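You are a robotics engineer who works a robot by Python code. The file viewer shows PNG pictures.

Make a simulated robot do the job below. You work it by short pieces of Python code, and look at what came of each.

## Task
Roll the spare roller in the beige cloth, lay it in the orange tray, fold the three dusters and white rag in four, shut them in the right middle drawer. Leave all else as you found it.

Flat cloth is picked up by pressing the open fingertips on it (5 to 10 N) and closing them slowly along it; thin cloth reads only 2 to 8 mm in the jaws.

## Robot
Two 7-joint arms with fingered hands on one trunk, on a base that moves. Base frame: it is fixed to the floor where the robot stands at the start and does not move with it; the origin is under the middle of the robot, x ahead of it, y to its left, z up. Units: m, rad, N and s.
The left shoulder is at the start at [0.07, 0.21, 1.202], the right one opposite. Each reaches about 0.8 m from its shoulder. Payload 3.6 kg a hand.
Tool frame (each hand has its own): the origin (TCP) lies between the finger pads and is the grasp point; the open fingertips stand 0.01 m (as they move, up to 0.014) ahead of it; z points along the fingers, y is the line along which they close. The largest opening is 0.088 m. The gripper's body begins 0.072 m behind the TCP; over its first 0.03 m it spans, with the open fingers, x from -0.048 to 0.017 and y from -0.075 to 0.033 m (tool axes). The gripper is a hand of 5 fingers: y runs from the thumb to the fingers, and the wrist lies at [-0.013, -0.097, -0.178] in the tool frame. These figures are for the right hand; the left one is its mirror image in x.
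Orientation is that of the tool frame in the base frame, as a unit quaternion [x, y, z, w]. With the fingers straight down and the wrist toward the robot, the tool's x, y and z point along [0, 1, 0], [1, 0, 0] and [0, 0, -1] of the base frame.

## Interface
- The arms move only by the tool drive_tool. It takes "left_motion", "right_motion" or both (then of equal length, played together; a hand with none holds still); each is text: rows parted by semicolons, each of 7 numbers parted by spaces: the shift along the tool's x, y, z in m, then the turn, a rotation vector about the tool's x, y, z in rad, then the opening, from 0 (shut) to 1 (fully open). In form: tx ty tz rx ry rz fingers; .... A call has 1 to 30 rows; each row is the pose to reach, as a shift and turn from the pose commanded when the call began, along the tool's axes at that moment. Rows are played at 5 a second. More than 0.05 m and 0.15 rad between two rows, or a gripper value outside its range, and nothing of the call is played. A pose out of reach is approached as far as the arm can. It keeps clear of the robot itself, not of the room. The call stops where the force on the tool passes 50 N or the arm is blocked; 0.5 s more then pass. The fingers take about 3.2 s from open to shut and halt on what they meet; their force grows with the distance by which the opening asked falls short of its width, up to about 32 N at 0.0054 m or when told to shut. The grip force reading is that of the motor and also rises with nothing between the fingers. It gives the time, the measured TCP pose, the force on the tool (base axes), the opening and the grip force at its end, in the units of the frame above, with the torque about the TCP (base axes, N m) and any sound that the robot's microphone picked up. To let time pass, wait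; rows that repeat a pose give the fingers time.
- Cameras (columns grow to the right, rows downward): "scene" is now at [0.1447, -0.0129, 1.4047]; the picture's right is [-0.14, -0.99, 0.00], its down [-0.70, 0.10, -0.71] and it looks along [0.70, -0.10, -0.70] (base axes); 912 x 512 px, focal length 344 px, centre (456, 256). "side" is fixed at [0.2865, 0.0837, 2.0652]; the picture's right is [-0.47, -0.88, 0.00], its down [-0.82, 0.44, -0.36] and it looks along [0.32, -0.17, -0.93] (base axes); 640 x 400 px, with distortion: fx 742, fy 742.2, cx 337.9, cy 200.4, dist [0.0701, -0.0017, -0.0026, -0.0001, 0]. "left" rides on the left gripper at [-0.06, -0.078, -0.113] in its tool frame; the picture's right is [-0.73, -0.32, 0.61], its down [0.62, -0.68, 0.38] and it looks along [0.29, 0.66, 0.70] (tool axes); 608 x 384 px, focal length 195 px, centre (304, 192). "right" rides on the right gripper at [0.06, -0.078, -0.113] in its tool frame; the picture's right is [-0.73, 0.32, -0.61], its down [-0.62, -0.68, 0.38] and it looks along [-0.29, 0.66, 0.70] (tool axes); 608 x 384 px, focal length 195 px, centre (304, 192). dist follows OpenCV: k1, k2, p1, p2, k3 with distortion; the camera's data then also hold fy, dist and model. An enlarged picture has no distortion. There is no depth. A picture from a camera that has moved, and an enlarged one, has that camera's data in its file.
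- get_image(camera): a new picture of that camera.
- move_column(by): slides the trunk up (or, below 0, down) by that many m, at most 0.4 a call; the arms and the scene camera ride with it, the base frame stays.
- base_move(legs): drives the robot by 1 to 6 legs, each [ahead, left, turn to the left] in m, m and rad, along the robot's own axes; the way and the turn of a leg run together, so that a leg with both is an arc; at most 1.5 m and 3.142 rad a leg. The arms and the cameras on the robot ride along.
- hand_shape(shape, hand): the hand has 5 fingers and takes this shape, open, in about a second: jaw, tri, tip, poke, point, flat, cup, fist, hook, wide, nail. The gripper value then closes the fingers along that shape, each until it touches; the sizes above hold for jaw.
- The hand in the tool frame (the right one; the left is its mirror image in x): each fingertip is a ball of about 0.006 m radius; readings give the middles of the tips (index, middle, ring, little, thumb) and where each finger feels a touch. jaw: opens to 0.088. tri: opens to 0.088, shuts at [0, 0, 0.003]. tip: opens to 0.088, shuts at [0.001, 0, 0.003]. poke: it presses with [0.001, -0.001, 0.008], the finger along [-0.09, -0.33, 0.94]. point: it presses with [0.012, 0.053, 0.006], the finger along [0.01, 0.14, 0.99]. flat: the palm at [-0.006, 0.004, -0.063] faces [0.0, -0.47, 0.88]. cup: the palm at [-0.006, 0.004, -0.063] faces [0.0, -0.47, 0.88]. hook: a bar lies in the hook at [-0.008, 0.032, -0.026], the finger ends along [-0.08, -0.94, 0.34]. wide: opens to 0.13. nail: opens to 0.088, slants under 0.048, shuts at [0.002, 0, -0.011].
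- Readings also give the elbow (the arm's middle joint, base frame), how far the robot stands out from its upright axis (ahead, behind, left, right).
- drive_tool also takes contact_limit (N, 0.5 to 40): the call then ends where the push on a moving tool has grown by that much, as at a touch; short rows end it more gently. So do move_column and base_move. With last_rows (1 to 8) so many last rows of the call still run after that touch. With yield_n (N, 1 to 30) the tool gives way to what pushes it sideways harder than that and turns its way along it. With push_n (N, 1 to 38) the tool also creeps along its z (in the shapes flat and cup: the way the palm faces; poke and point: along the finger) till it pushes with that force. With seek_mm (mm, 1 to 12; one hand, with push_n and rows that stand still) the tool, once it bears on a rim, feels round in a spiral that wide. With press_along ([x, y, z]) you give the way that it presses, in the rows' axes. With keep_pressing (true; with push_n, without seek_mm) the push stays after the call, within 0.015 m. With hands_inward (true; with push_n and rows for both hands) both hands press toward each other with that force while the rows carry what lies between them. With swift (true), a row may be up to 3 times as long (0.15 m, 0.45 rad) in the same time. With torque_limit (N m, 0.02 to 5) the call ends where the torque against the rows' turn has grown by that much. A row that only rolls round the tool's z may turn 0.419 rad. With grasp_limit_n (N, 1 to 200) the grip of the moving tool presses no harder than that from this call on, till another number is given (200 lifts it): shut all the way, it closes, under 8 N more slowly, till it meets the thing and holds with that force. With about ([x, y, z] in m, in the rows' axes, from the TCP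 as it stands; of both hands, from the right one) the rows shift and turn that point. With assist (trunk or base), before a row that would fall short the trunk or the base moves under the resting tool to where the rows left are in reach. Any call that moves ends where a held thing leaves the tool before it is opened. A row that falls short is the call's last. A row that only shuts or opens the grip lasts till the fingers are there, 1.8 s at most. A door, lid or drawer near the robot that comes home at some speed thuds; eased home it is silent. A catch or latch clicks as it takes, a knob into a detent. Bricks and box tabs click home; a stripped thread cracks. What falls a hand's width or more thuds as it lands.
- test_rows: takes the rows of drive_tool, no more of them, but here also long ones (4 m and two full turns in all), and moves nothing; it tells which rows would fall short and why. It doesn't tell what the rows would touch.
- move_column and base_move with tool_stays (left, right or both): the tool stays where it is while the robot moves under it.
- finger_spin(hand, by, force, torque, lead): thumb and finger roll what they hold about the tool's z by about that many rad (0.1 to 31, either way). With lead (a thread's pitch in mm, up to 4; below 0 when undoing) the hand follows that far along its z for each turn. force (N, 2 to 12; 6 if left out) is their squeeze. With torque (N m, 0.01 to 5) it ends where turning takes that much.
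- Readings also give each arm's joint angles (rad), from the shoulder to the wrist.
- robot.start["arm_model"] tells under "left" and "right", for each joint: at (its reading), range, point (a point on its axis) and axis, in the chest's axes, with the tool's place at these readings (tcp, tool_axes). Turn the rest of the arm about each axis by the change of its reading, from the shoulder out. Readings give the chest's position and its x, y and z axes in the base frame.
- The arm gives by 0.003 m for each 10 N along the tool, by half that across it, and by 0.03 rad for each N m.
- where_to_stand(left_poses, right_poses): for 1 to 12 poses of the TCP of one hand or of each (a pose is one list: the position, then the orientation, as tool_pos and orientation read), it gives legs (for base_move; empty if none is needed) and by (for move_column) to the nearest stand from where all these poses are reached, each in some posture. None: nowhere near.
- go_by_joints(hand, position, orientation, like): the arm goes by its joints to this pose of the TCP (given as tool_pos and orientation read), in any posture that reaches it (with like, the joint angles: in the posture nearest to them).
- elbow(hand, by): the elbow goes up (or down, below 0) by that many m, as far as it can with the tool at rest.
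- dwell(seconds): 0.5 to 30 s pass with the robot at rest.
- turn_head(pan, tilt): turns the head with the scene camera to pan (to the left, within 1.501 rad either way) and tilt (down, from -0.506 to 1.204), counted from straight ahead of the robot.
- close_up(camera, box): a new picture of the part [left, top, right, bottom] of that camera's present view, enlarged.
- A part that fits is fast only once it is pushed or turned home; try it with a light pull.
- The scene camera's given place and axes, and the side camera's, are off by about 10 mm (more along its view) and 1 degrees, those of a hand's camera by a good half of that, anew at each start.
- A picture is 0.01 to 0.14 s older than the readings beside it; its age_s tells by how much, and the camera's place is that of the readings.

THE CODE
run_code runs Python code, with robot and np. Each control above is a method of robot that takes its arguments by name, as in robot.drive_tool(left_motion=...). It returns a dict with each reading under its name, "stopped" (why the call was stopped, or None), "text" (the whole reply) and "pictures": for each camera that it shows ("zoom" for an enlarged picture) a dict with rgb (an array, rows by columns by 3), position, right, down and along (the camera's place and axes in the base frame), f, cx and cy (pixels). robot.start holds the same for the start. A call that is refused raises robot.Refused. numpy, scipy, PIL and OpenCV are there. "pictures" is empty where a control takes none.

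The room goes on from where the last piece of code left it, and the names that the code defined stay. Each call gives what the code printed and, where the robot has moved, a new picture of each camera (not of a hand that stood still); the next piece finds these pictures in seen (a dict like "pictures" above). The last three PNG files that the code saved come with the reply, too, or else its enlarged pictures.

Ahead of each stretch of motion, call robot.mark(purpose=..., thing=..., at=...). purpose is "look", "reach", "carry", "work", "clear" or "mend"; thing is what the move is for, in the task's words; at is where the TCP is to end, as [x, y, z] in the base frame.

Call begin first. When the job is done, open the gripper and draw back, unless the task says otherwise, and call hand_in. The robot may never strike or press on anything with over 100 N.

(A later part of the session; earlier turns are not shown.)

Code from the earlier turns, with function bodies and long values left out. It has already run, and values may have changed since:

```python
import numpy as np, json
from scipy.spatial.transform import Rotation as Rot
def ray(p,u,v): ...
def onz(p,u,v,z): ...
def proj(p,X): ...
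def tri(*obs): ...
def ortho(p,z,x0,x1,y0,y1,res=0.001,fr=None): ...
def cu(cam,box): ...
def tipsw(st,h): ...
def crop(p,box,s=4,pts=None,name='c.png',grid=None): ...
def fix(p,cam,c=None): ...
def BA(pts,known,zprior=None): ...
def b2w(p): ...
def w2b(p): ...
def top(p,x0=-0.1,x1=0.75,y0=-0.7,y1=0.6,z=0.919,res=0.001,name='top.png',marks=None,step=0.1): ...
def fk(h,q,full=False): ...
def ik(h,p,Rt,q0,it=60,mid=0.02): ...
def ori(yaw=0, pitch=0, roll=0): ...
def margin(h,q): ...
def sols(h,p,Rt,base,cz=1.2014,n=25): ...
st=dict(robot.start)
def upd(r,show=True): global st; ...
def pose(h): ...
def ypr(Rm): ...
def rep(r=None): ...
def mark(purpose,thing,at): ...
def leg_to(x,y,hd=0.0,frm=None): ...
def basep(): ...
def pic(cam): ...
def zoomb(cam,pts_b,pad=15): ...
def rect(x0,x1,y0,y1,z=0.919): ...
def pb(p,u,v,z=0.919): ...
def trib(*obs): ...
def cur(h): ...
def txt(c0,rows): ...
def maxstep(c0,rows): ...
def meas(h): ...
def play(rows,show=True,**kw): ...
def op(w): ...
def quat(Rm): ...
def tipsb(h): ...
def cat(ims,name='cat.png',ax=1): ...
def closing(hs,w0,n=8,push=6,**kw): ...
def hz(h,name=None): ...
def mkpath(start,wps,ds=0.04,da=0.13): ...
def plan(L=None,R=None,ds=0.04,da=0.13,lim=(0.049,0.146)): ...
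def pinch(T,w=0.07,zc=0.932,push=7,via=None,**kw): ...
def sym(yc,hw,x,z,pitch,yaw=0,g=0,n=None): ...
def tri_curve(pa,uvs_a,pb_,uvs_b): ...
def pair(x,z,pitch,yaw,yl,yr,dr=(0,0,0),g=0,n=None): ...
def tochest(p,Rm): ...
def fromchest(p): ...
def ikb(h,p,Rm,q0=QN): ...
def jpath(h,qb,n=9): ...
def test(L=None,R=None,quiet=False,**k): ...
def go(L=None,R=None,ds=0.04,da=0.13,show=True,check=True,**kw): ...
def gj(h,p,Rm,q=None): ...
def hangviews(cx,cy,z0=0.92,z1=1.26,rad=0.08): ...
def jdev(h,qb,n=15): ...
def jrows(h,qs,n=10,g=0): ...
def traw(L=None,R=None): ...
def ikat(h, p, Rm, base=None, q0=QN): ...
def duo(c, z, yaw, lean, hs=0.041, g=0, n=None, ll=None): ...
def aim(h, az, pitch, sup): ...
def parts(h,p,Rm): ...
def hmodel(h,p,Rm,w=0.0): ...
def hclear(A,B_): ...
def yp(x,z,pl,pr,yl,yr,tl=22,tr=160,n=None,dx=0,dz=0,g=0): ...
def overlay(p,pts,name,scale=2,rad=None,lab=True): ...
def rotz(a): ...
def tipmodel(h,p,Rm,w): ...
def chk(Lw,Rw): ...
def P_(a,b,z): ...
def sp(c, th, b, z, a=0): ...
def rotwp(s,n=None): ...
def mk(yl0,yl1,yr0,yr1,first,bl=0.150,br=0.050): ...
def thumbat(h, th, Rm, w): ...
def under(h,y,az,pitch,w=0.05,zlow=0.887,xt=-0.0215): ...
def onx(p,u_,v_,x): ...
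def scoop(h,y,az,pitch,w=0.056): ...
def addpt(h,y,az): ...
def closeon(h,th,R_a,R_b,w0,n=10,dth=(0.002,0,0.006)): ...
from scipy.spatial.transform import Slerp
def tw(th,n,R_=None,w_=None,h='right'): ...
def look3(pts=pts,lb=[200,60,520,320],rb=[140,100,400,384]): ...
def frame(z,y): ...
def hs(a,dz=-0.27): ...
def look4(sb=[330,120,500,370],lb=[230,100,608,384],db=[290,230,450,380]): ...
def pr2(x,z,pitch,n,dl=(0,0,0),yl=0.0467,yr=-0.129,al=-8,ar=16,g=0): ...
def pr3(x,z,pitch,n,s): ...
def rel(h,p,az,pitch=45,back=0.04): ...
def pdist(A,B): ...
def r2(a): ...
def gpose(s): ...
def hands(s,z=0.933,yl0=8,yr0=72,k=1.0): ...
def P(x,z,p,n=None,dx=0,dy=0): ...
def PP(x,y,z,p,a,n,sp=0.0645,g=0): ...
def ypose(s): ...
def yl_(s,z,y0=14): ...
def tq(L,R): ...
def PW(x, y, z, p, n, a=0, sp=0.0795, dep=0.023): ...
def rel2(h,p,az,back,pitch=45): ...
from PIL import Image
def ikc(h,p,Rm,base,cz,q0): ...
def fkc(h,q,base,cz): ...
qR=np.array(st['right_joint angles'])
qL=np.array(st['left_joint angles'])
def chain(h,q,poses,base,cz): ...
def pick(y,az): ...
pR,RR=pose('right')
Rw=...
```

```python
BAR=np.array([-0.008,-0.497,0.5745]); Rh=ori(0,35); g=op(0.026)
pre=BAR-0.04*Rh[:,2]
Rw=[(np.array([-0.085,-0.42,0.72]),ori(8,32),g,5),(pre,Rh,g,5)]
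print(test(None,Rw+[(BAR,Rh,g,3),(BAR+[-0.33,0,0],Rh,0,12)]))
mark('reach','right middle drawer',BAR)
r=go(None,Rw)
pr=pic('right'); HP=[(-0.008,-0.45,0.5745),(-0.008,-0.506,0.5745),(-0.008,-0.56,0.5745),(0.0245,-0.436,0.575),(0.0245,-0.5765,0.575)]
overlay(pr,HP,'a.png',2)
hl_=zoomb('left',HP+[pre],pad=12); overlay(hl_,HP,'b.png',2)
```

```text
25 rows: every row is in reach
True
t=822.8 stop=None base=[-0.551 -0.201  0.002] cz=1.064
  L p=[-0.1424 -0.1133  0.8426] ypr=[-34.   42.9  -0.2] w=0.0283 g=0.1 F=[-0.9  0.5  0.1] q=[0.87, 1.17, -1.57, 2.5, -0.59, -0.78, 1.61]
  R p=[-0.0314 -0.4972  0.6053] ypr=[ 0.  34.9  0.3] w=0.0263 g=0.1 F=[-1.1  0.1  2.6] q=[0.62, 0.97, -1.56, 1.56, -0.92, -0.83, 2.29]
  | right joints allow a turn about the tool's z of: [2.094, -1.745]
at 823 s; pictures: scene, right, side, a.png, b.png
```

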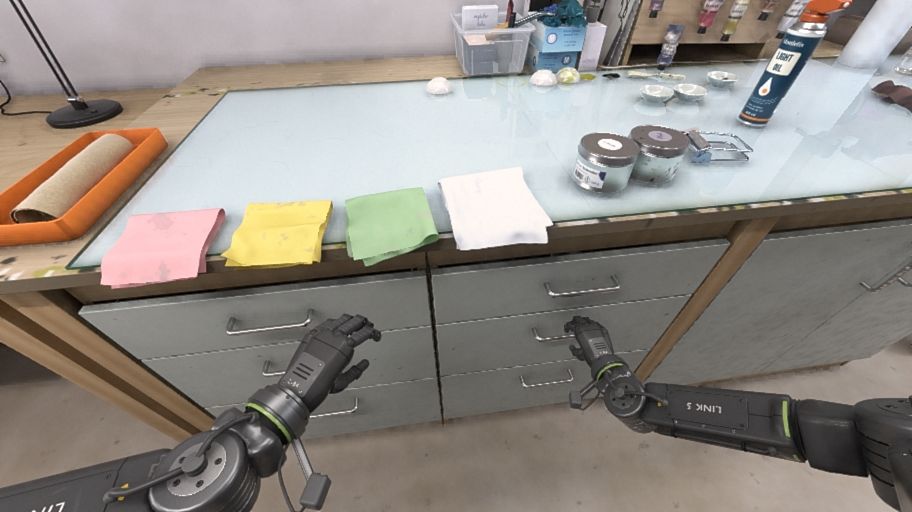

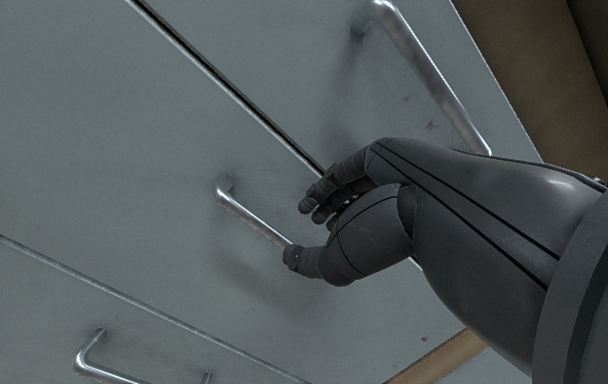

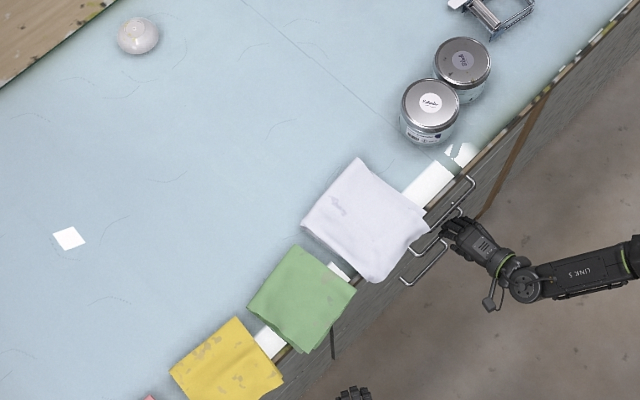

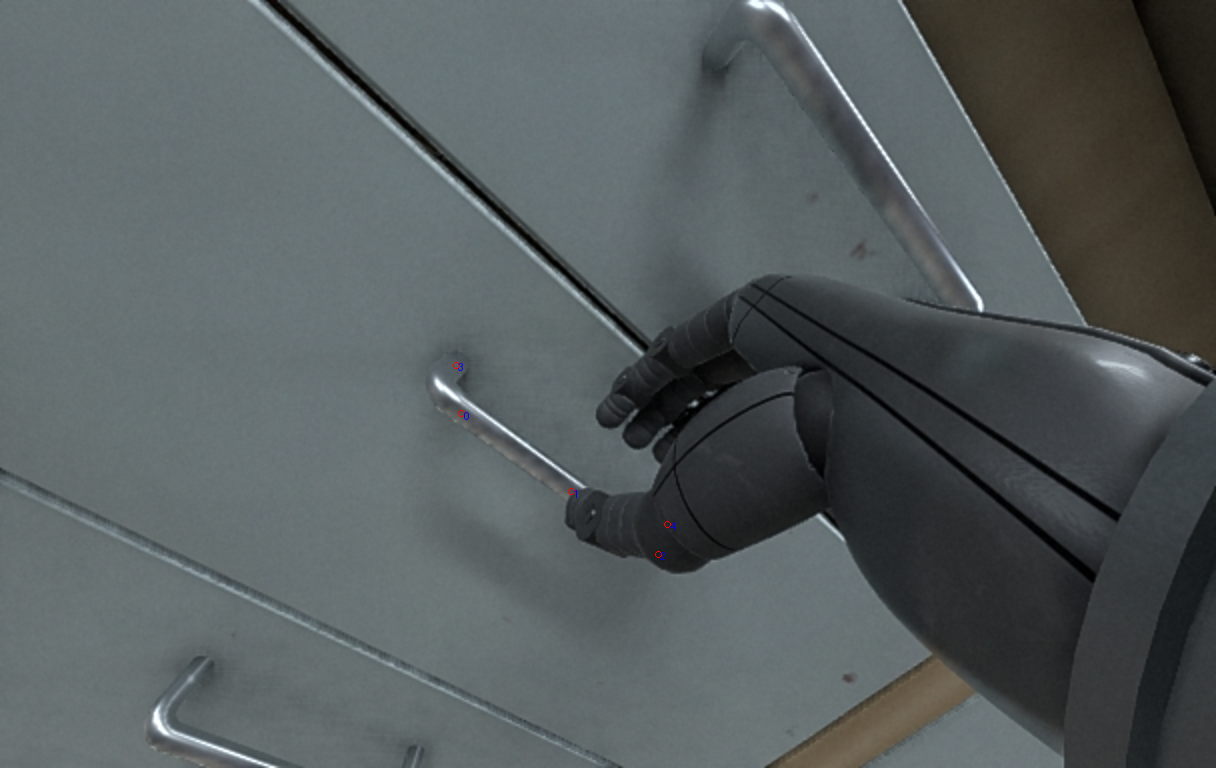

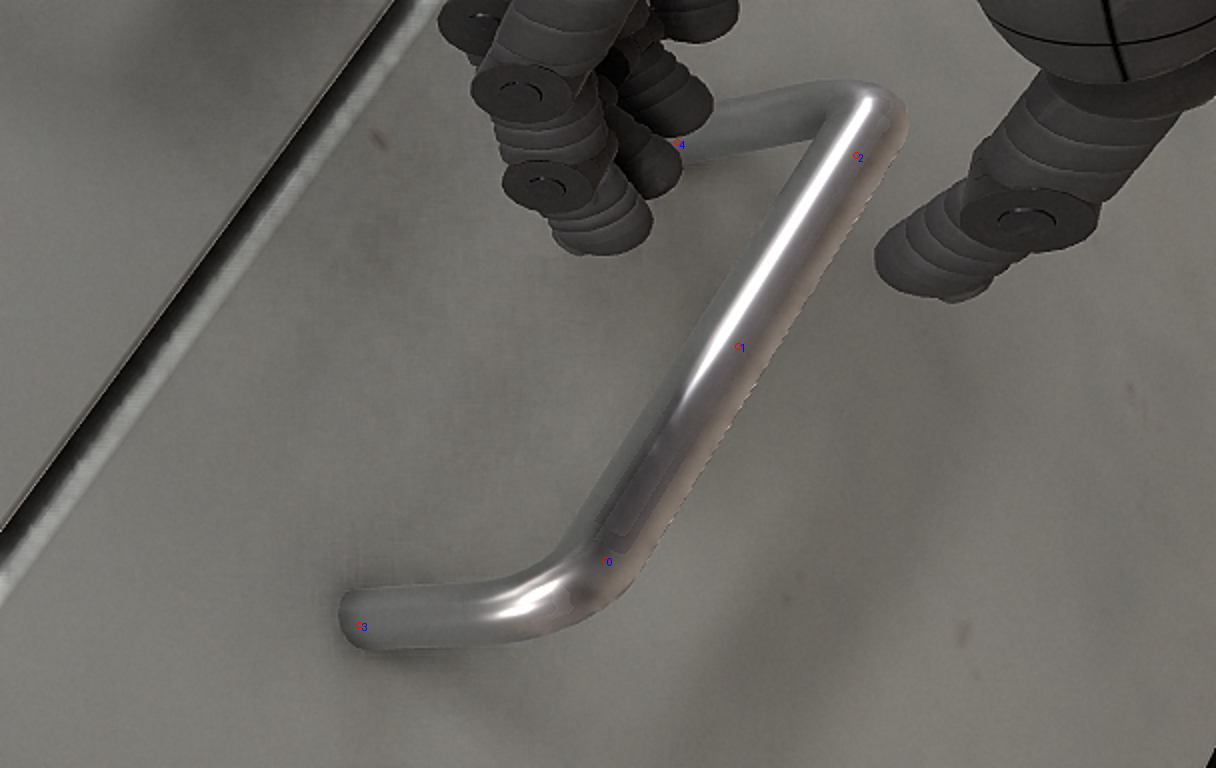

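```python
GR=np.array([-0.008,-0.497,0.576])+0.004*Rh[:,2]
mark('reach','right middle drawer',GR)
r=go(None,[(GR,Rh,op(0.022),4),(GR,Rh,0,3),(GR,Rh,0,2)],grasp_limit_n=28)
print([k for k in st if 'touch' in k or 'finger' in k]); print(r['text'][-900:])
hl_=zoomb('left',HP+[pre],pad=12); Image.fromarray(hl_['rgb']).save('b.png')
```

```text
t=826.1 stop=None base=[-0.549 -0.202  0.002] cz=1.064
  L p=[-0.1416 -0.1139  0.8424] ypr=[-34.   42.9  -0.2] w=0.0283 g=0.1 F=[-1.5  0.8 -0.3] q=[0.87, 1.17, -1.57, 2.5, -0.59, -0.78, 1.61]
  R p=[-0.0043 -0.4972  0.5689] ypr=[ 0.  35.  -0.3] w=0.0056 g=27.8 F=[-0.8 -0.4 -4.2] q=[0.61, 0.83, -1.54, 1.31, -1.01, -0.76, 2.4]
  | left_mean force: [-1.26, 0.11, 0.02] | right_mean force: [-1.44, -0.32, -1.46] | right_touch: [[0.0052, 0.0033, -0.0036], [-0.0095, 0.0032, -0.0027], [-0.023, 0.005, -0.0045], [-0.0355, 0.0062, -0.01], [0.0011, -0.0043, -0.0062]] | right joints allow a turn about the tool's z of: [1.745, -1.745]
['left_fingertips', 'right_fingertips', 'right_touch']
t_mean force: [-1.44, -0.32, -1.46]
right_wrist_torque: [-0.24, 0.08, 0.07]
right_width: 0.0056
right_gripper_force: 27.8
right_shape: jaw
right_fingertips: [[0.0038, 0.0028, 0.0015], [-0.0085, 0.0041, 0.0004], [-0.0229, 0.0063, -0.0009], [-0.0364, 0.0085, -0.01], [0.001, -0.0054, 0.0002]]
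right_touch: [[0.0052, 0.0033, -0.0036], [-0.0095, 0.0032, -0.0027], [-0.023, 0.005, -0.0045], [-0.0355, 0.0062, -0.01], [0.0011, -0.0043, -0.0062]]
right_joint angles: [0.611, 0.833, -1.539, 1.314, -1.011, -0.763, 2.4]
right_elbow: [0.323, -0.547, 0.878]
right joints allow a turn about the tool's z of: [1.745, -1.745]
trunk travel left (down, up): [-0.6, 0.34]
robot x, y, heading: [0.0049, -0.2102, 0.303]
stands out: [0.57, 0.27, 0.54, 0.48]
chest position: [0.0095, -0.2083, 1.0643]
chest axes: [[0.9544, 0.2984, -0.0036], [-0.2984, 0.9544, 0.001], [0.0037, 0.0001, 1.0]]
head pan, tilt: [-0.136, 0.778]
at 826 s; pictures: scene, right, side, b.png
```

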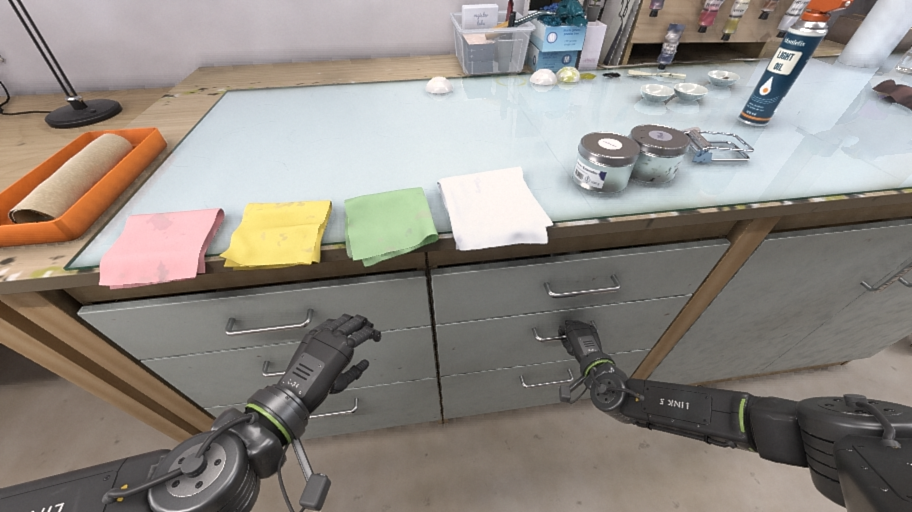

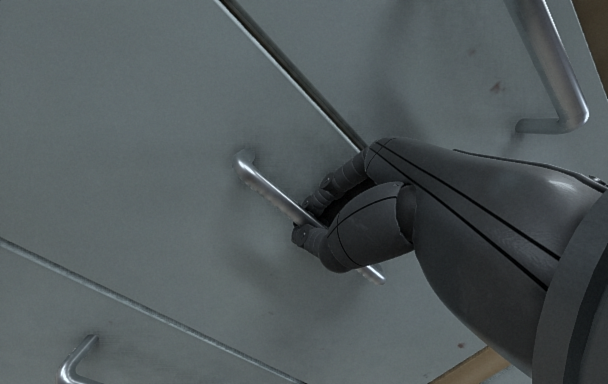

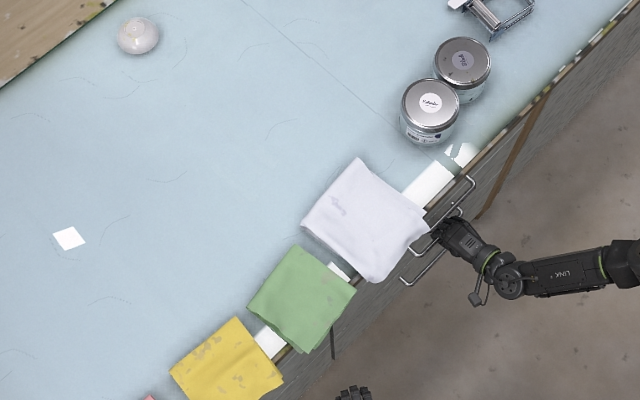

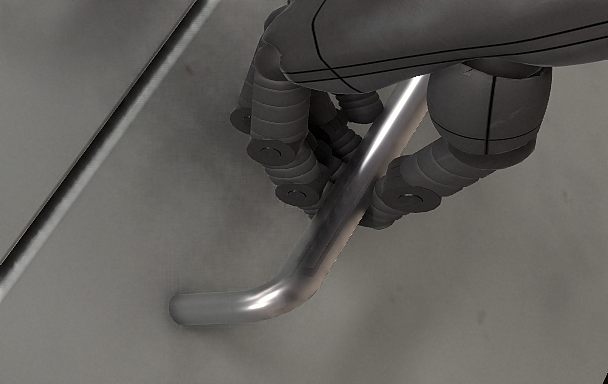

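```python
pR,RR=pose('right')
s=np.array([0.004,0.011,0.022,0.037,0.056,0.078,0.101,0.124,0.147,0.169,0.190,0.208,0.223,0.234,0.24])
rows=[(pR+[-d,0,0.0],RR,0) for d in s]
mark('work','right middle drawer',rows[-1][0])
r=play({'right':rows},yield_n=8)
DB=[(-0.26,-0.22,0.68),(-0.26,-0.8,0.68),(0.03,-0.22,0.68),(0.03,-0.8,0.68),(-0.26,-0.22,0.45)]
zs=zoomb('scene',DB,pad=10); Image.fromarray(zs['rgb']).save('a.png')
zd=zoomb('side',DB,pad=10); Image.fromarray(zd['rgb']).save('b.png')
```

```text
t=829.6 stop=None base=[-0.55  -0.202  0.002] cz=1.064
  L p=[-0.1418 -0.114   0.8423] ypr=[-34.   42.9  -0.1] w=0.0283 g=0.2 F=[-1.2  0.7  0. ] q=[0.87, 1.17, -1.57, 2.5, -0.59, -0.78, 1.61]
  R p=[-0.2439 -0.4971  0.5685] ypr=[ 0.4 35.5 -0.4] w=0.0053 g=27.9 F=[ 2.9 -0.2 -5.1] q=[0.16, 1.1, -1.6, 1.78, -1.27, -1.25, 2.4]
  | right_touch: [[0.0052, 0.0036, -0.0043], [-0.0098, 0.003, -0.0039], [-0.0228, 0.0034, -0.004], [-0.0359, 0.0056, -0.0092], [0.0013, -0.0038, -0.0056]] | right joints allow a turn about the tool's z of: [2.269, -2.094]
at 830 s; pictures: scene, right, side, a.png, b.png
```

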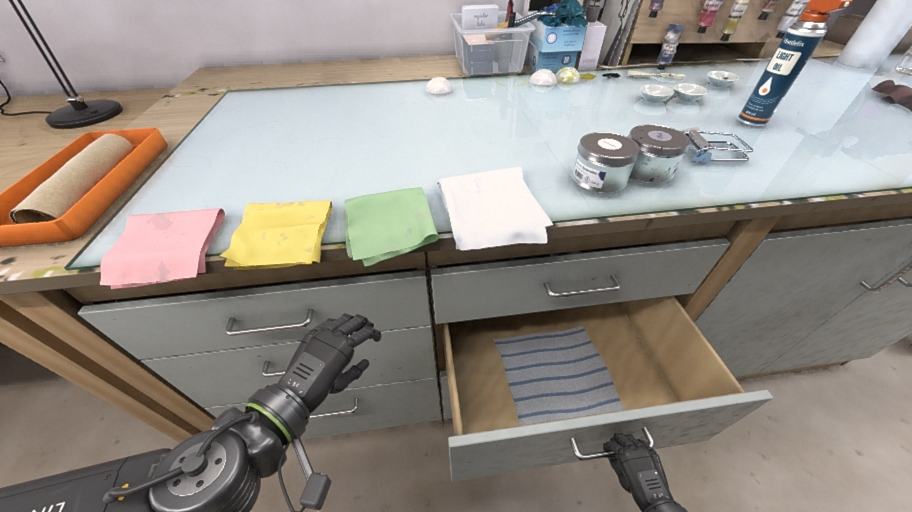

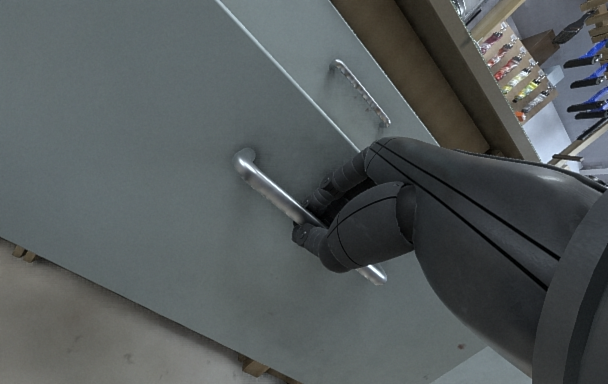

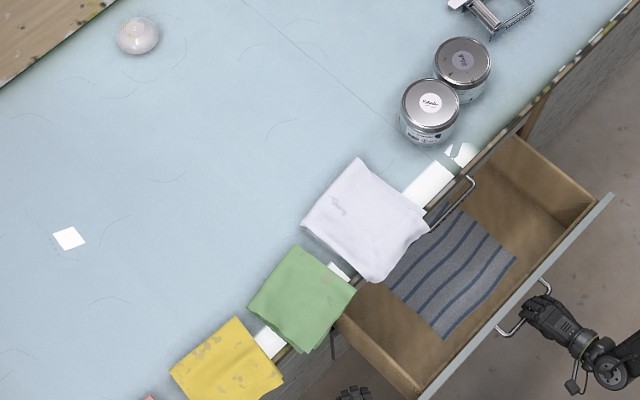

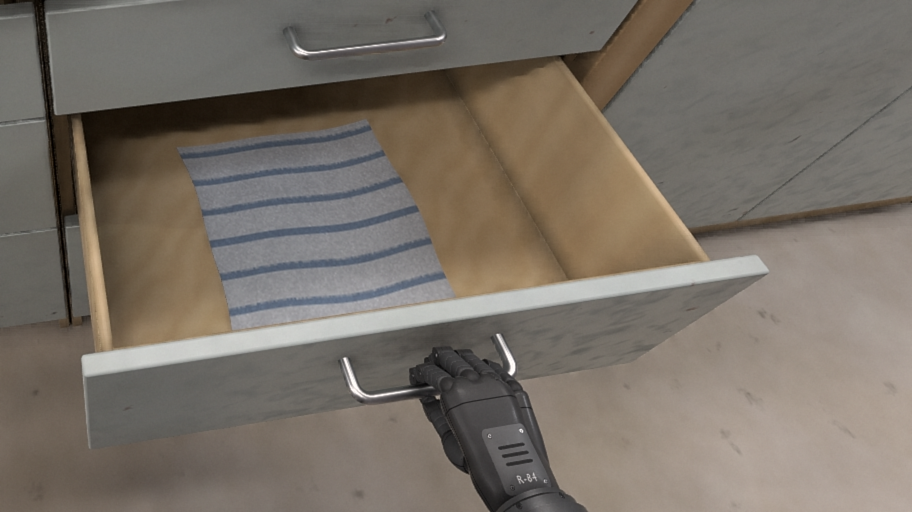

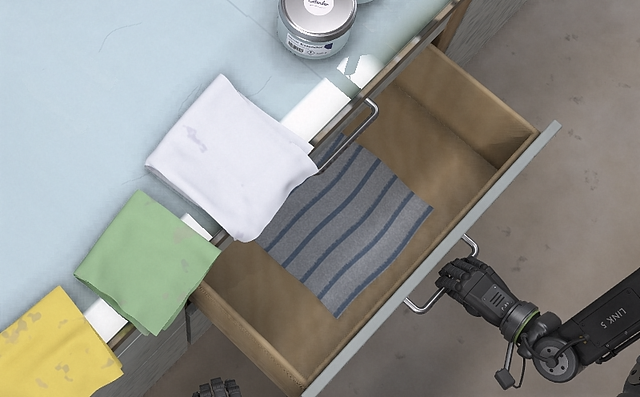

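```python
print('front top left',trib((zs,82,356),(zd,301,396)))
print('front top right',trib((zs,757,255),(zd,556,120)))
print('inner top right',trib((zs,702,262),(zd,533,134)))
print('stripe1 right',trib((zs,447,275),(zd,415,193)),'stripe1 left',trib((zs,231,313),(zd,319,297)))
print('stripe2 right',trib((zs,431,240),(zd,398,178)),'stripe2 left',trib((zs,220,277),(zd,301,281)))
zz=0.50
for z in (0.49,0.50): print(z,[pb(zs,u,v,z).round(3) for u,v in [(179,148),(368,121),(444,72),(567,277)]],[pb(zd,u,v,z).round(3) for u,v in [(336,317),(433,208),(497,173)]])
p=pic('scene'); z1=fix(cu('scene',[480,310,640,430]),'scene'); Image.fromarray(z1['rgb']).save('a.png')
z2=fix(cu('side',[370,190,530,350]),'side'); Image.fromarray(z2['rgb']).resize((1280,800)).save('b.png')
```

```text
front top left (array([-0.1996, -0.2106,  0.6308]), [0.0002, 0.0002])
front top right (array([-0.2035, -0.7982,  0.6382]), [0.0001, 0.0001])
inner top right (array([-0.1929, -0.7703,  0.6103]), [0.0013, 0.0013])
stripe1 right (array([-0.1105, -0.634 ,  0.4295]), [0.0006, 0.0006]) stripe1 left (array([-0.1112, -0.3845,  0.4134]), [0.0, 0.0])
stripe2 right (array([-0.072 , -0.6314,  0.4367]), [0.0003, 0.0003]) stripe2 left (array([-0.0713, -0.3826,  0.4158]), [0.0004, 0.0004])
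0.49 [array([ 0.058, -0.357,  0.49 ]), array([ 0.062, -0.597,  0.49 ]), array([ 0.12 , -0.725,  0.49 ]), array([-0.151, -0.726,  0.49 ])] [array([-0.157, -0.362,  0.49 ]), array([-0.152, -0.611,  0.49 ]), array([-0.19 , -0.734,  0.49 ])]
0.5 [array([ 0.052, -0.355,  0.5  ]), array([ 0.056, -0.591,  0.5  ]), array([ 0.113, -0.718,  0.5  ]), array([-0.154, -0.719,  0.5  ])] [array([-0.157, -0.359,  0.5  ]), array([-0.152, -0.607,  0.5  ]), array([-0.19 , -0.729,  0.5  ])]
at 830 s; pictures: a.png, b.png
```

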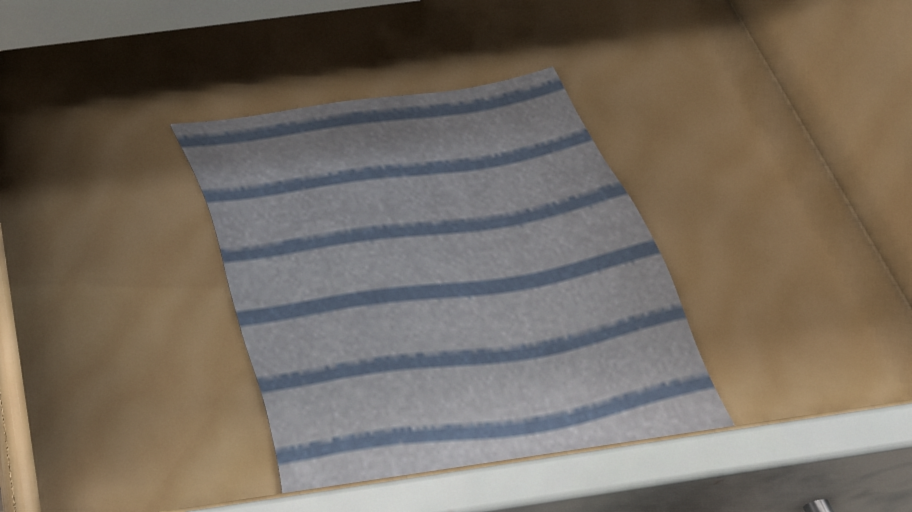

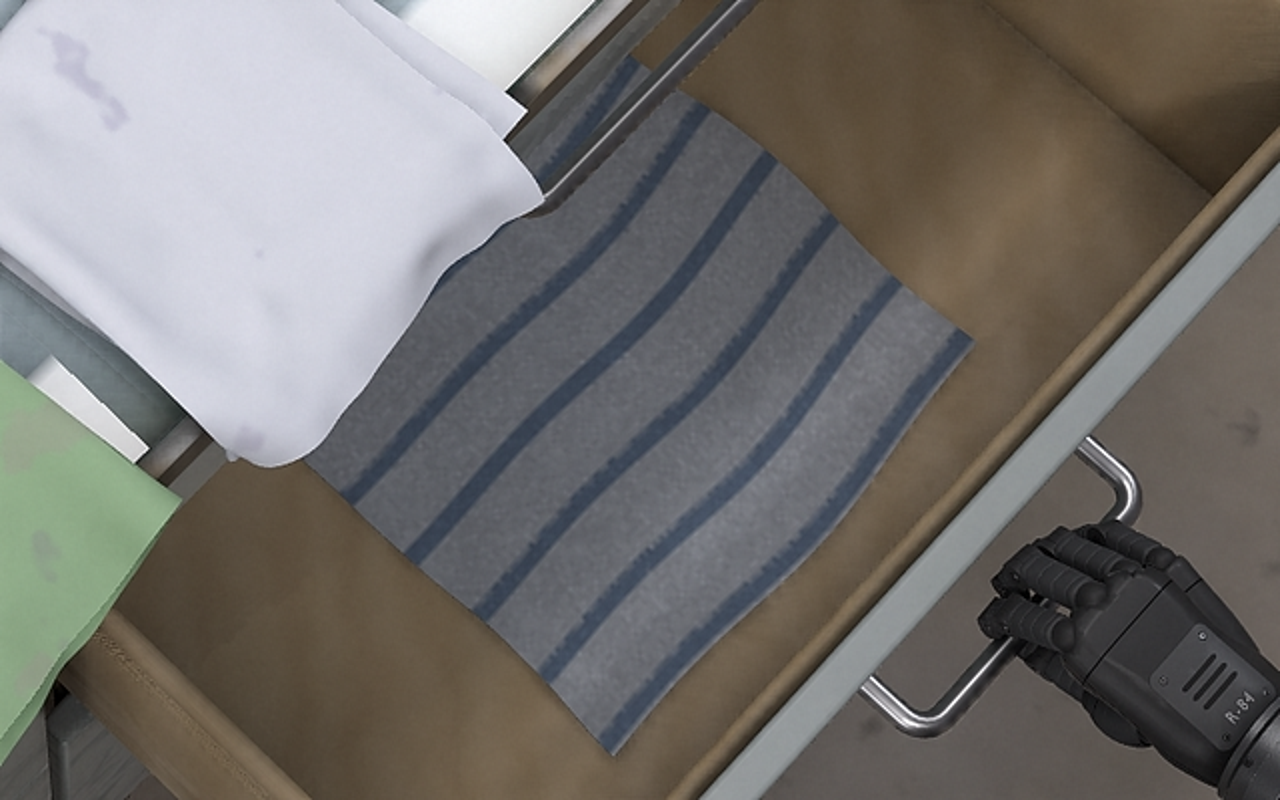

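```python
print('s1 right',trib((z1,711,381),(z2,965/2,335/2)),'s1 left',trib((z1,277,455),(z2,607/2,745/2)))
print('s2 right',trib((z1,683,312),(z2,895/2,283/2)),'s2 left',trib((z1,259,385),(z2,545/2,678/2)))
print('s6 right',trib((z1,562,84),(z2,635/2,62/2)))
print('front top corners',onx(zs,84,377,-0.2155).round(3),onx(zs,769,270,-0.2155).round(3),'bottom',onx(zs,89,447,-0.2155).round(3))
print('top drawer bottom edge',onx(zs,56,114,0.0245).round(3),onx(zs,600,50,0.0245).round(3))
pl=pic('left'); Image.fromarray(pl['rgb']).resize((1216,768)).save('a.png')
print(fromchest(fk('right',st['right_joint angles'],True)[2][3]),w2b(st['right_elbow']))
for d in (0.06,0.09,0.12,0.15): print(d,tq(None,[(pose('right')[0]+[-d,0,0],pose('right')[1],0,6)]))
```

```text
s1 right (array([-0.149 , -0.5839,  0.5371]), [0.0073, 0.0073]) s1 left (array([-0.1587, -0.3484,  0.558 ]), [0.0037, 0.0037])
s2 right (array([-0.1132, -0.5837,  0.5369]), [0.0046, 0.0046]) s2 left (array([-0.1214, -0.3525,  0.5458]), [0.0022, 0.0022])
s6 right (array([ 0.04  , -0.5916,  0.5103]), [0.0055, 0.0055])
front top corners [-0.216 -0.21   0.633] [-0.216 -0.802  0.634] bottom [-0.216 -0.211  0.41 ]
top drawer bottom edge [ 0.025 -0.212  0.642] [ 0.025 -0.805  0.638]
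[-0.457  -0.6712  0.8998] [-0.4564 -0.67    0.9   ]
0.06 OK
0.09 OK
0.12 OK
0.15 OK
at 830 s; pictures: scene, side, a.png
```

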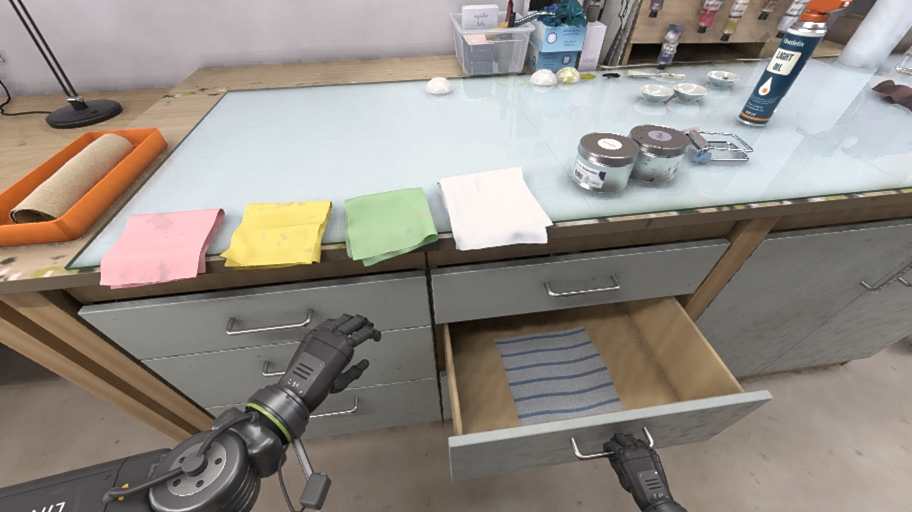

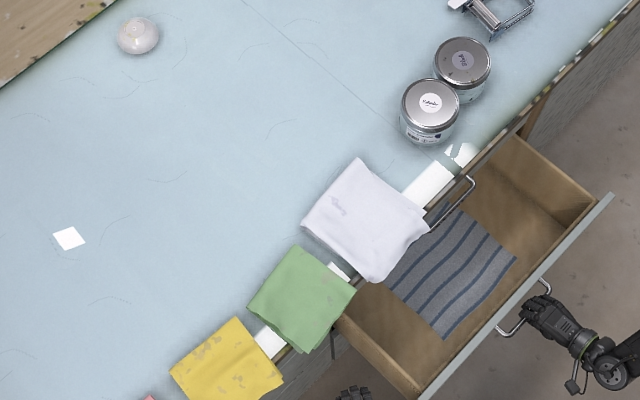

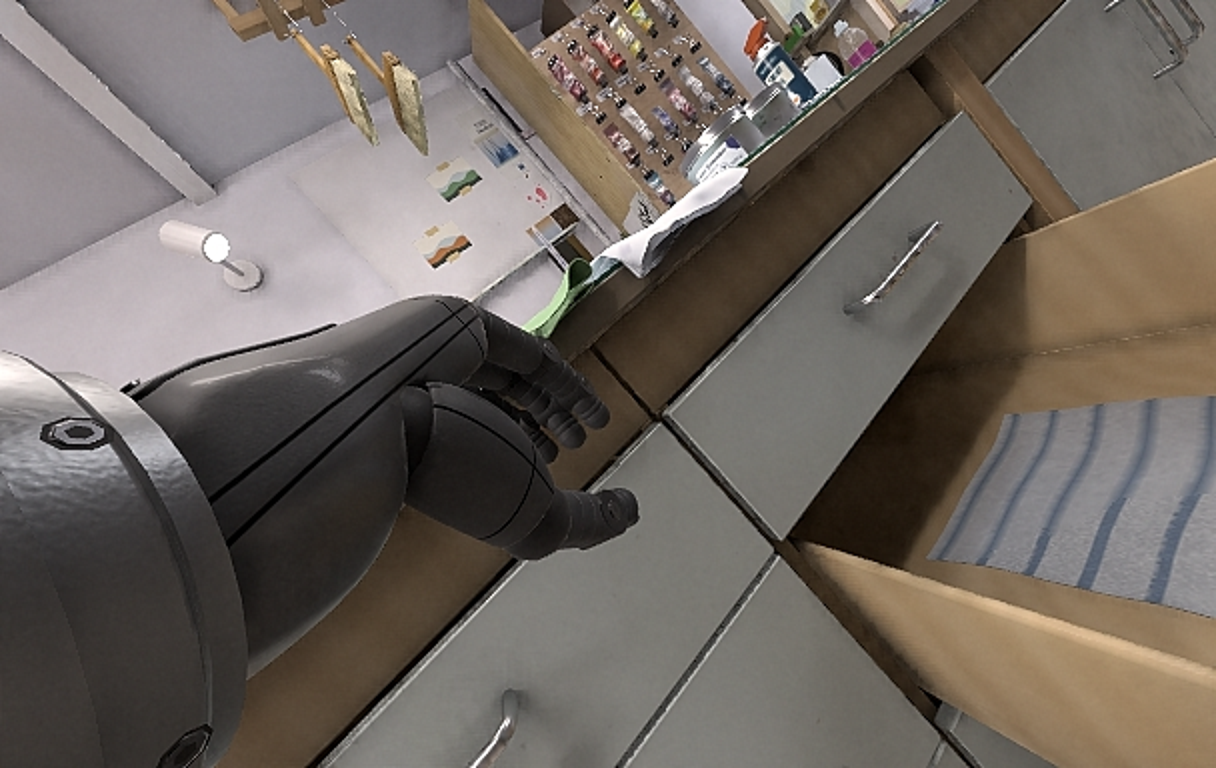

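```python
print('far left corner',trib((z1,171,124),(pl,927/2,558/2)),'far right',trib((z1,554,68),(pl,1005/2,415/2)))
print('s5 left',trib((z1,204,196),(pl,982/2,565/2)),'s4 left',trib((z1,222,257),(pl,1028/2,573/2)),'s3 left',trib((z1,238,318),(pl,1085/2,586/2)),'s2 left',trib((z1,259,385),(pl,1155/2,602/2)))
print('s3 right',trib((z1,655,246),(pl,1155/2,400/2)),'s2 right',trib((z1,683,312),(pl,1208/2,397/2)))
print('floor/right wall',tri_curve(pl,[(1050/2,351/2),(1150/2,334/2),(1210/2,325/2)],zs,[(444,72),(505,175),(567,277)]).round(3))
print('right rim',tri_curve(pl,[(1050/2,226/2),(1130/2,193/2),(1210/2,160/2)],zs,[(560,58),(635,160),(710,260)]).round(3))
print('left rim',tri_curve(pl,[(900/2,574/2),(1050/2,620/2),(1200/2,668/2)],zs,[(77,116),(90,232),(103,348)]).round(3))
print('top drawer corner',trib((zs,56,114),(pl,782/2,540/2)))
```

```text
far left corner (array([ 0.0996, -0.3681,  0.4213]), [0.0001, 0.0001]) far right (array([ 0.1078, -0.6323,  0.4185]), [0.0011, 0.0011])
s5 left (array([ 0.0468, -0.378 ,  0.4198]), [0.0002, 0.0002]) s4 left (array([ 0.0034, -0.3779,  0.426 ]), [0.0006, 0.0006]) s3 left (array([-0.0358, -0.3783,  0.4264]), [0.0001, 0.0001]) s2 left (array([-0.0739, -0.3811,  0.4231]), [0.0002, 0.0002])
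s3 right (array([-0.0243, -0.6432,  0.4177]), [0.0006, 0.0006]) s2 right (array([-0.0629, -0.6408,  0.4182]), [0.0026, 0.0026])
floor/right wall [[ 0.095 -0.77   0.424  0.   ]
 [ 0.    -0.771  0.422  0.   ]
 [-0.043 -0.774  0.418  0.   ]]
right rim [[ 0.018 -0.783  0.607  0.   ]
 [-0.051 -0.781  0.608  0.   ]
 [-0.104 -0.78   0.61   0.   ]]
left rim [[-0.054 -0.232  0.612  0.   ]
 [-0.137 -0.23   0.618  0.   ]
 [-0.183 -0.229  0.619  0.   ]]
top drawer corner (array([ 0.024 , -0.2122,  0.6426]), [0.0001, 0.0001])
at 830 s; pictures: none, as the robot has not moved
```

```python
pd_=pic('side')
for z in (0.2,0.3,0.35,0.4):
    print(z,[(pb(pd_,u/2,v/2,z)[:2]-[-0.471,-0.332]).round(3) for u,v in [(975,722),(1020,701),(1070,712),(1120,748),(1160,787)]])
print(robot.start.keys())
```

```text
0.2 [array([ 0.211, -0.133]), array([ 0.188, -0.192]), array([ 0.136, -0.225]), array([ 0.065, -0.233]), array([ 0.002, -0.23 ])]
0.3 [array([ 0.214, -0.108]), array([ 0.192, -0.164]), array([ 0.143, -0.195]), array([ 0.076, -0.203]), array([ 0.016, -0.2  ])]
0.35 [array([ 0.216, -0.095]), array([ 0.194, -0.15 ]), array([ 0.146, -0.18 ]), array([ 0.081, -0.188]), array([ 0.023, -0.185])]
0.4 [array([ 0.217, -0.083]), array([ 0.196, -0.136]), array([ 0.149, -0.165]), array([ 0.086, -0.172]), array([ 0.03, -0.17])]
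dict_keys(['stopped', 'text', 'clock', 'left_tool_pos', 'left_orientation', 'left_ft_force', 'left_wrist_torque', 'left_width', 'left_gripper_force', 'left_shape', 'left_fingertips', 'left_joint angles', 'left_elbow', 'right_tool_pos', 'right_orientation', 'right_ft_force', 'right_wrist_torque', 'right_width', 'right_gripper_force', 'right_shape', 'right_fingertips', 'right_joint angles', 'right_elbow', 'trunk travel left (down, up)', 'robot x, y, heading', 'stands out', 'chest position', 'chest axes', 'head pan, tilt', 'pictures', 'arm_model'])
at 830 s; pictures: none, as the robot has not moved
```

```python
mark('look','right middle drawer',pose('right')[0])
upd(robot.turn_head(pan=-0.2,tilt=1.15),False)
ps=pic('scene')
overlay(ps,[(-0.3355,-0.21,0.634),(-0.3355,-0.8,0.634),(-0.3355,-0.21,0.41),(-0.373,-0.436,0.575),(-0.55,-0.2,0.5),(-0.45,-0.2,0.5),(-0.4,-0.2,0.5)],'a.png',1)
```

```text
at 831 s; pictures: scene, side, a.png
```

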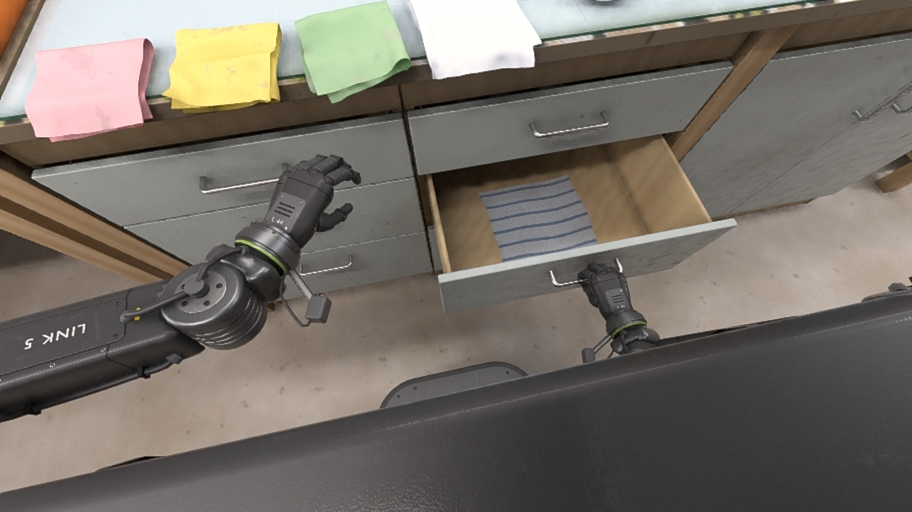

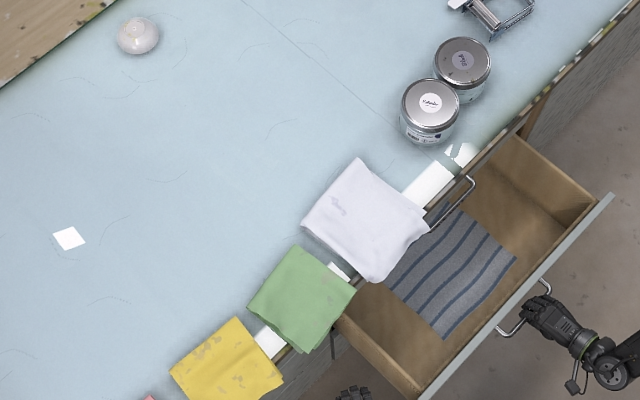

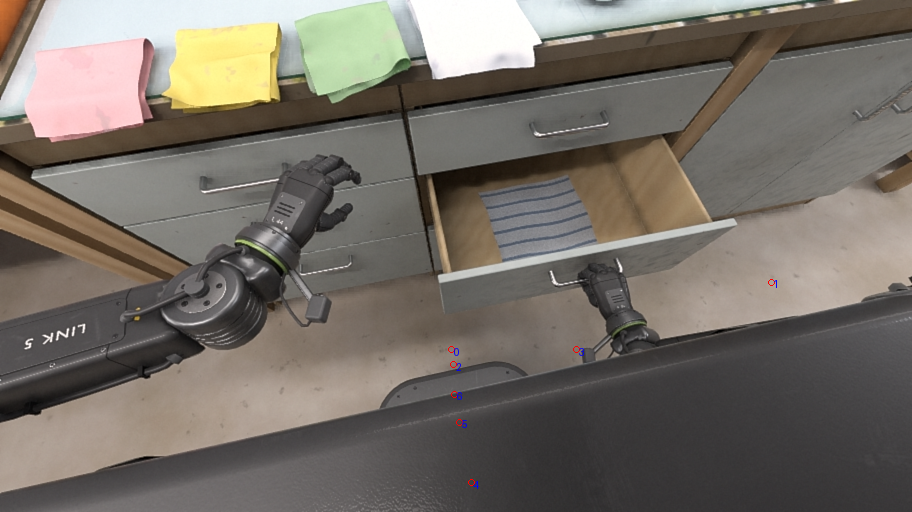

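```python
pR,RR=pose('right'); RH2=ori(0,31)
Rw=[(pR+[-0.13,0,0.002],RH2,0,9)]
mark('work','right middle drawer',Rw[-1][0])
r=go(None,Rw,contact_limit=10)
print(r['text'][:300])
```

```text
t=836.6 stop=None base=[-0.551 -0.203  0.002] cz=1.064
  L p=[-0.142  -0.1145  0.8424] ypr=[-34.1  42.9   0. ] w=0.0283 g=0.2 F=[-1.6  0.5  0. ] q=[0.88, 1.17, -1.57, 2.5, -0.59, -0.78, 1.61]
  R p=[-0.3732 -0.4974  0.569 ] ypr=[-0.1 30.9  0.2] w=0.0045 g=27.8 F=[  2.1  -1.8 -11.1] q=[-0.52, 1.1, -1.13, 1.84, -1.54, -1.25, 2.41]
  | right_touch: [[0.0057, 0.0038, -0.0043], [-0.0092, 0.0029, -0.0034], [-0.0232, 0.0032, -0.0039], [-0.0359, 0.0055, -0.008], [0.0016, -0.0049, -0.0051]] | right joints allow a turn about the tool's z of: [2.443, -3.665]
clock: 836.6
left_tool_pos: [0.3724, -0.0042, 0.8424]
left_orientation: [0.747, 0.555, 0.218, 0.293]
left_ft_force: [-1.7, 0.0, 0.0]
left_wrist_torque: [0.01, -0.08, 0.07]
left_width: 0.0283
left_gripper_force: 0.2
left_shape: jaw
left_fingertips: [[-0.0046, 0.0204, 0.0035], [0.0097, 0.02, 0.0029],
at 837 s; pictures: scene, right, side
```

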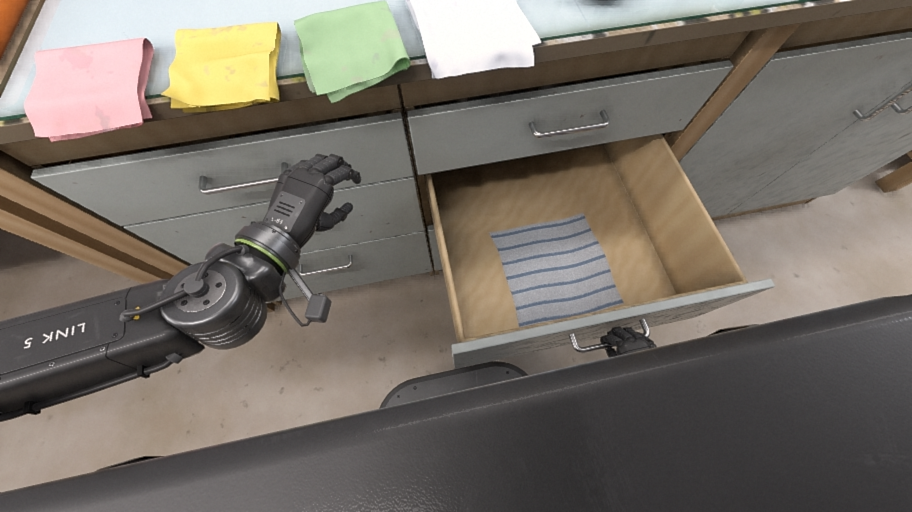

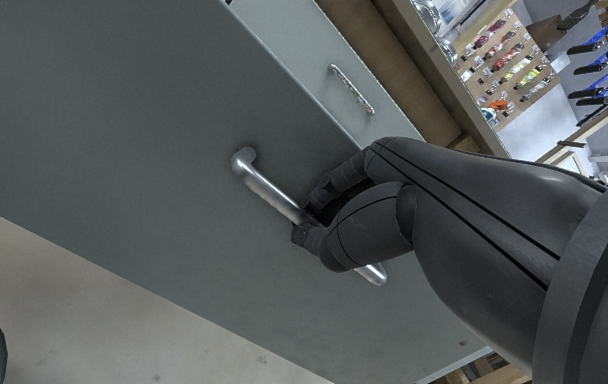

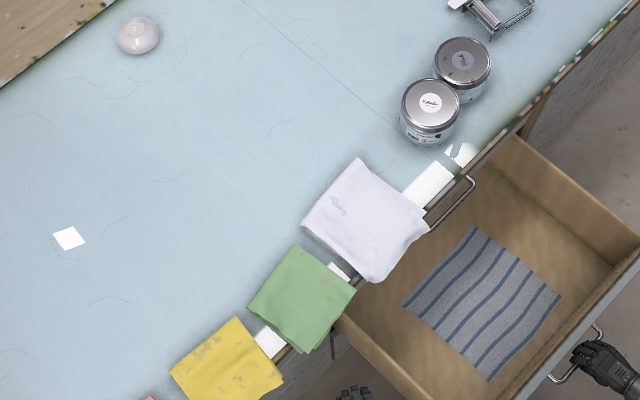

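```python
mark('work','right middle drawer',pose('right')[0]+[-0.045,0,0])
b=basep()
r=upd(robot.base_move(legs=[leg_to(b[0]-0.045,b[1],b[2])],contact_limit=10))
ps=pic('scene')
pull=-0.0043-pose('right')[0][0]; print(pull)
xf=0.0245-pull
overlay(ps,[(xf,-0.21,0.634),(xf,-0.802,0.634),(xf+0.03,-0.237,0.61),(xf+0.03,-0.775,0.61),(0,-0.775,0.42),(0,-0.237,0.42)],'a.png',2)
```

```text
t=839.1 stop=stopped in leg 1: the force on the tool changed by as much as was asked; the commanded pose now lies on the row's line, as far along as the tool got base=[-0.585 -0.201  0.002] cz=1.064
  L p=[-0.1757 -0.1133  0.8424] ypr=[-34.   42.9  -0.1] w=0.0283 g=0.0 F=[-1.5  0.7 -0.8] q=[0.88, 1.17, -1.57, 2.5, -0.59, -0.78, 1.61]
  R p=[-0.4049 -0.4964  0.5655] ypr=[ 0.8 31.1 -0.4] w=0.0036 g=28.1 F=[-1.1 -0.2  1.3] q=[-0.5, 1.09, -1.13, 1.82, -1.55, -1.24, 2.41]
  | right_touch: [[0.0051, 0.0075, -0.0098], -, [-0.0241, 0.0047, -0.0078], [-0.0359, 0.0065, -0.0103], [0.001, -0.0024, -0.0064]] | stopped in leg 1: the force on the tool changed by as much as was asked; the commanded pose now lies on the row's line, as far along as the tool got
0.40059273482903845
at 839 s; pictures: scene, right, left, side, a.png
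```

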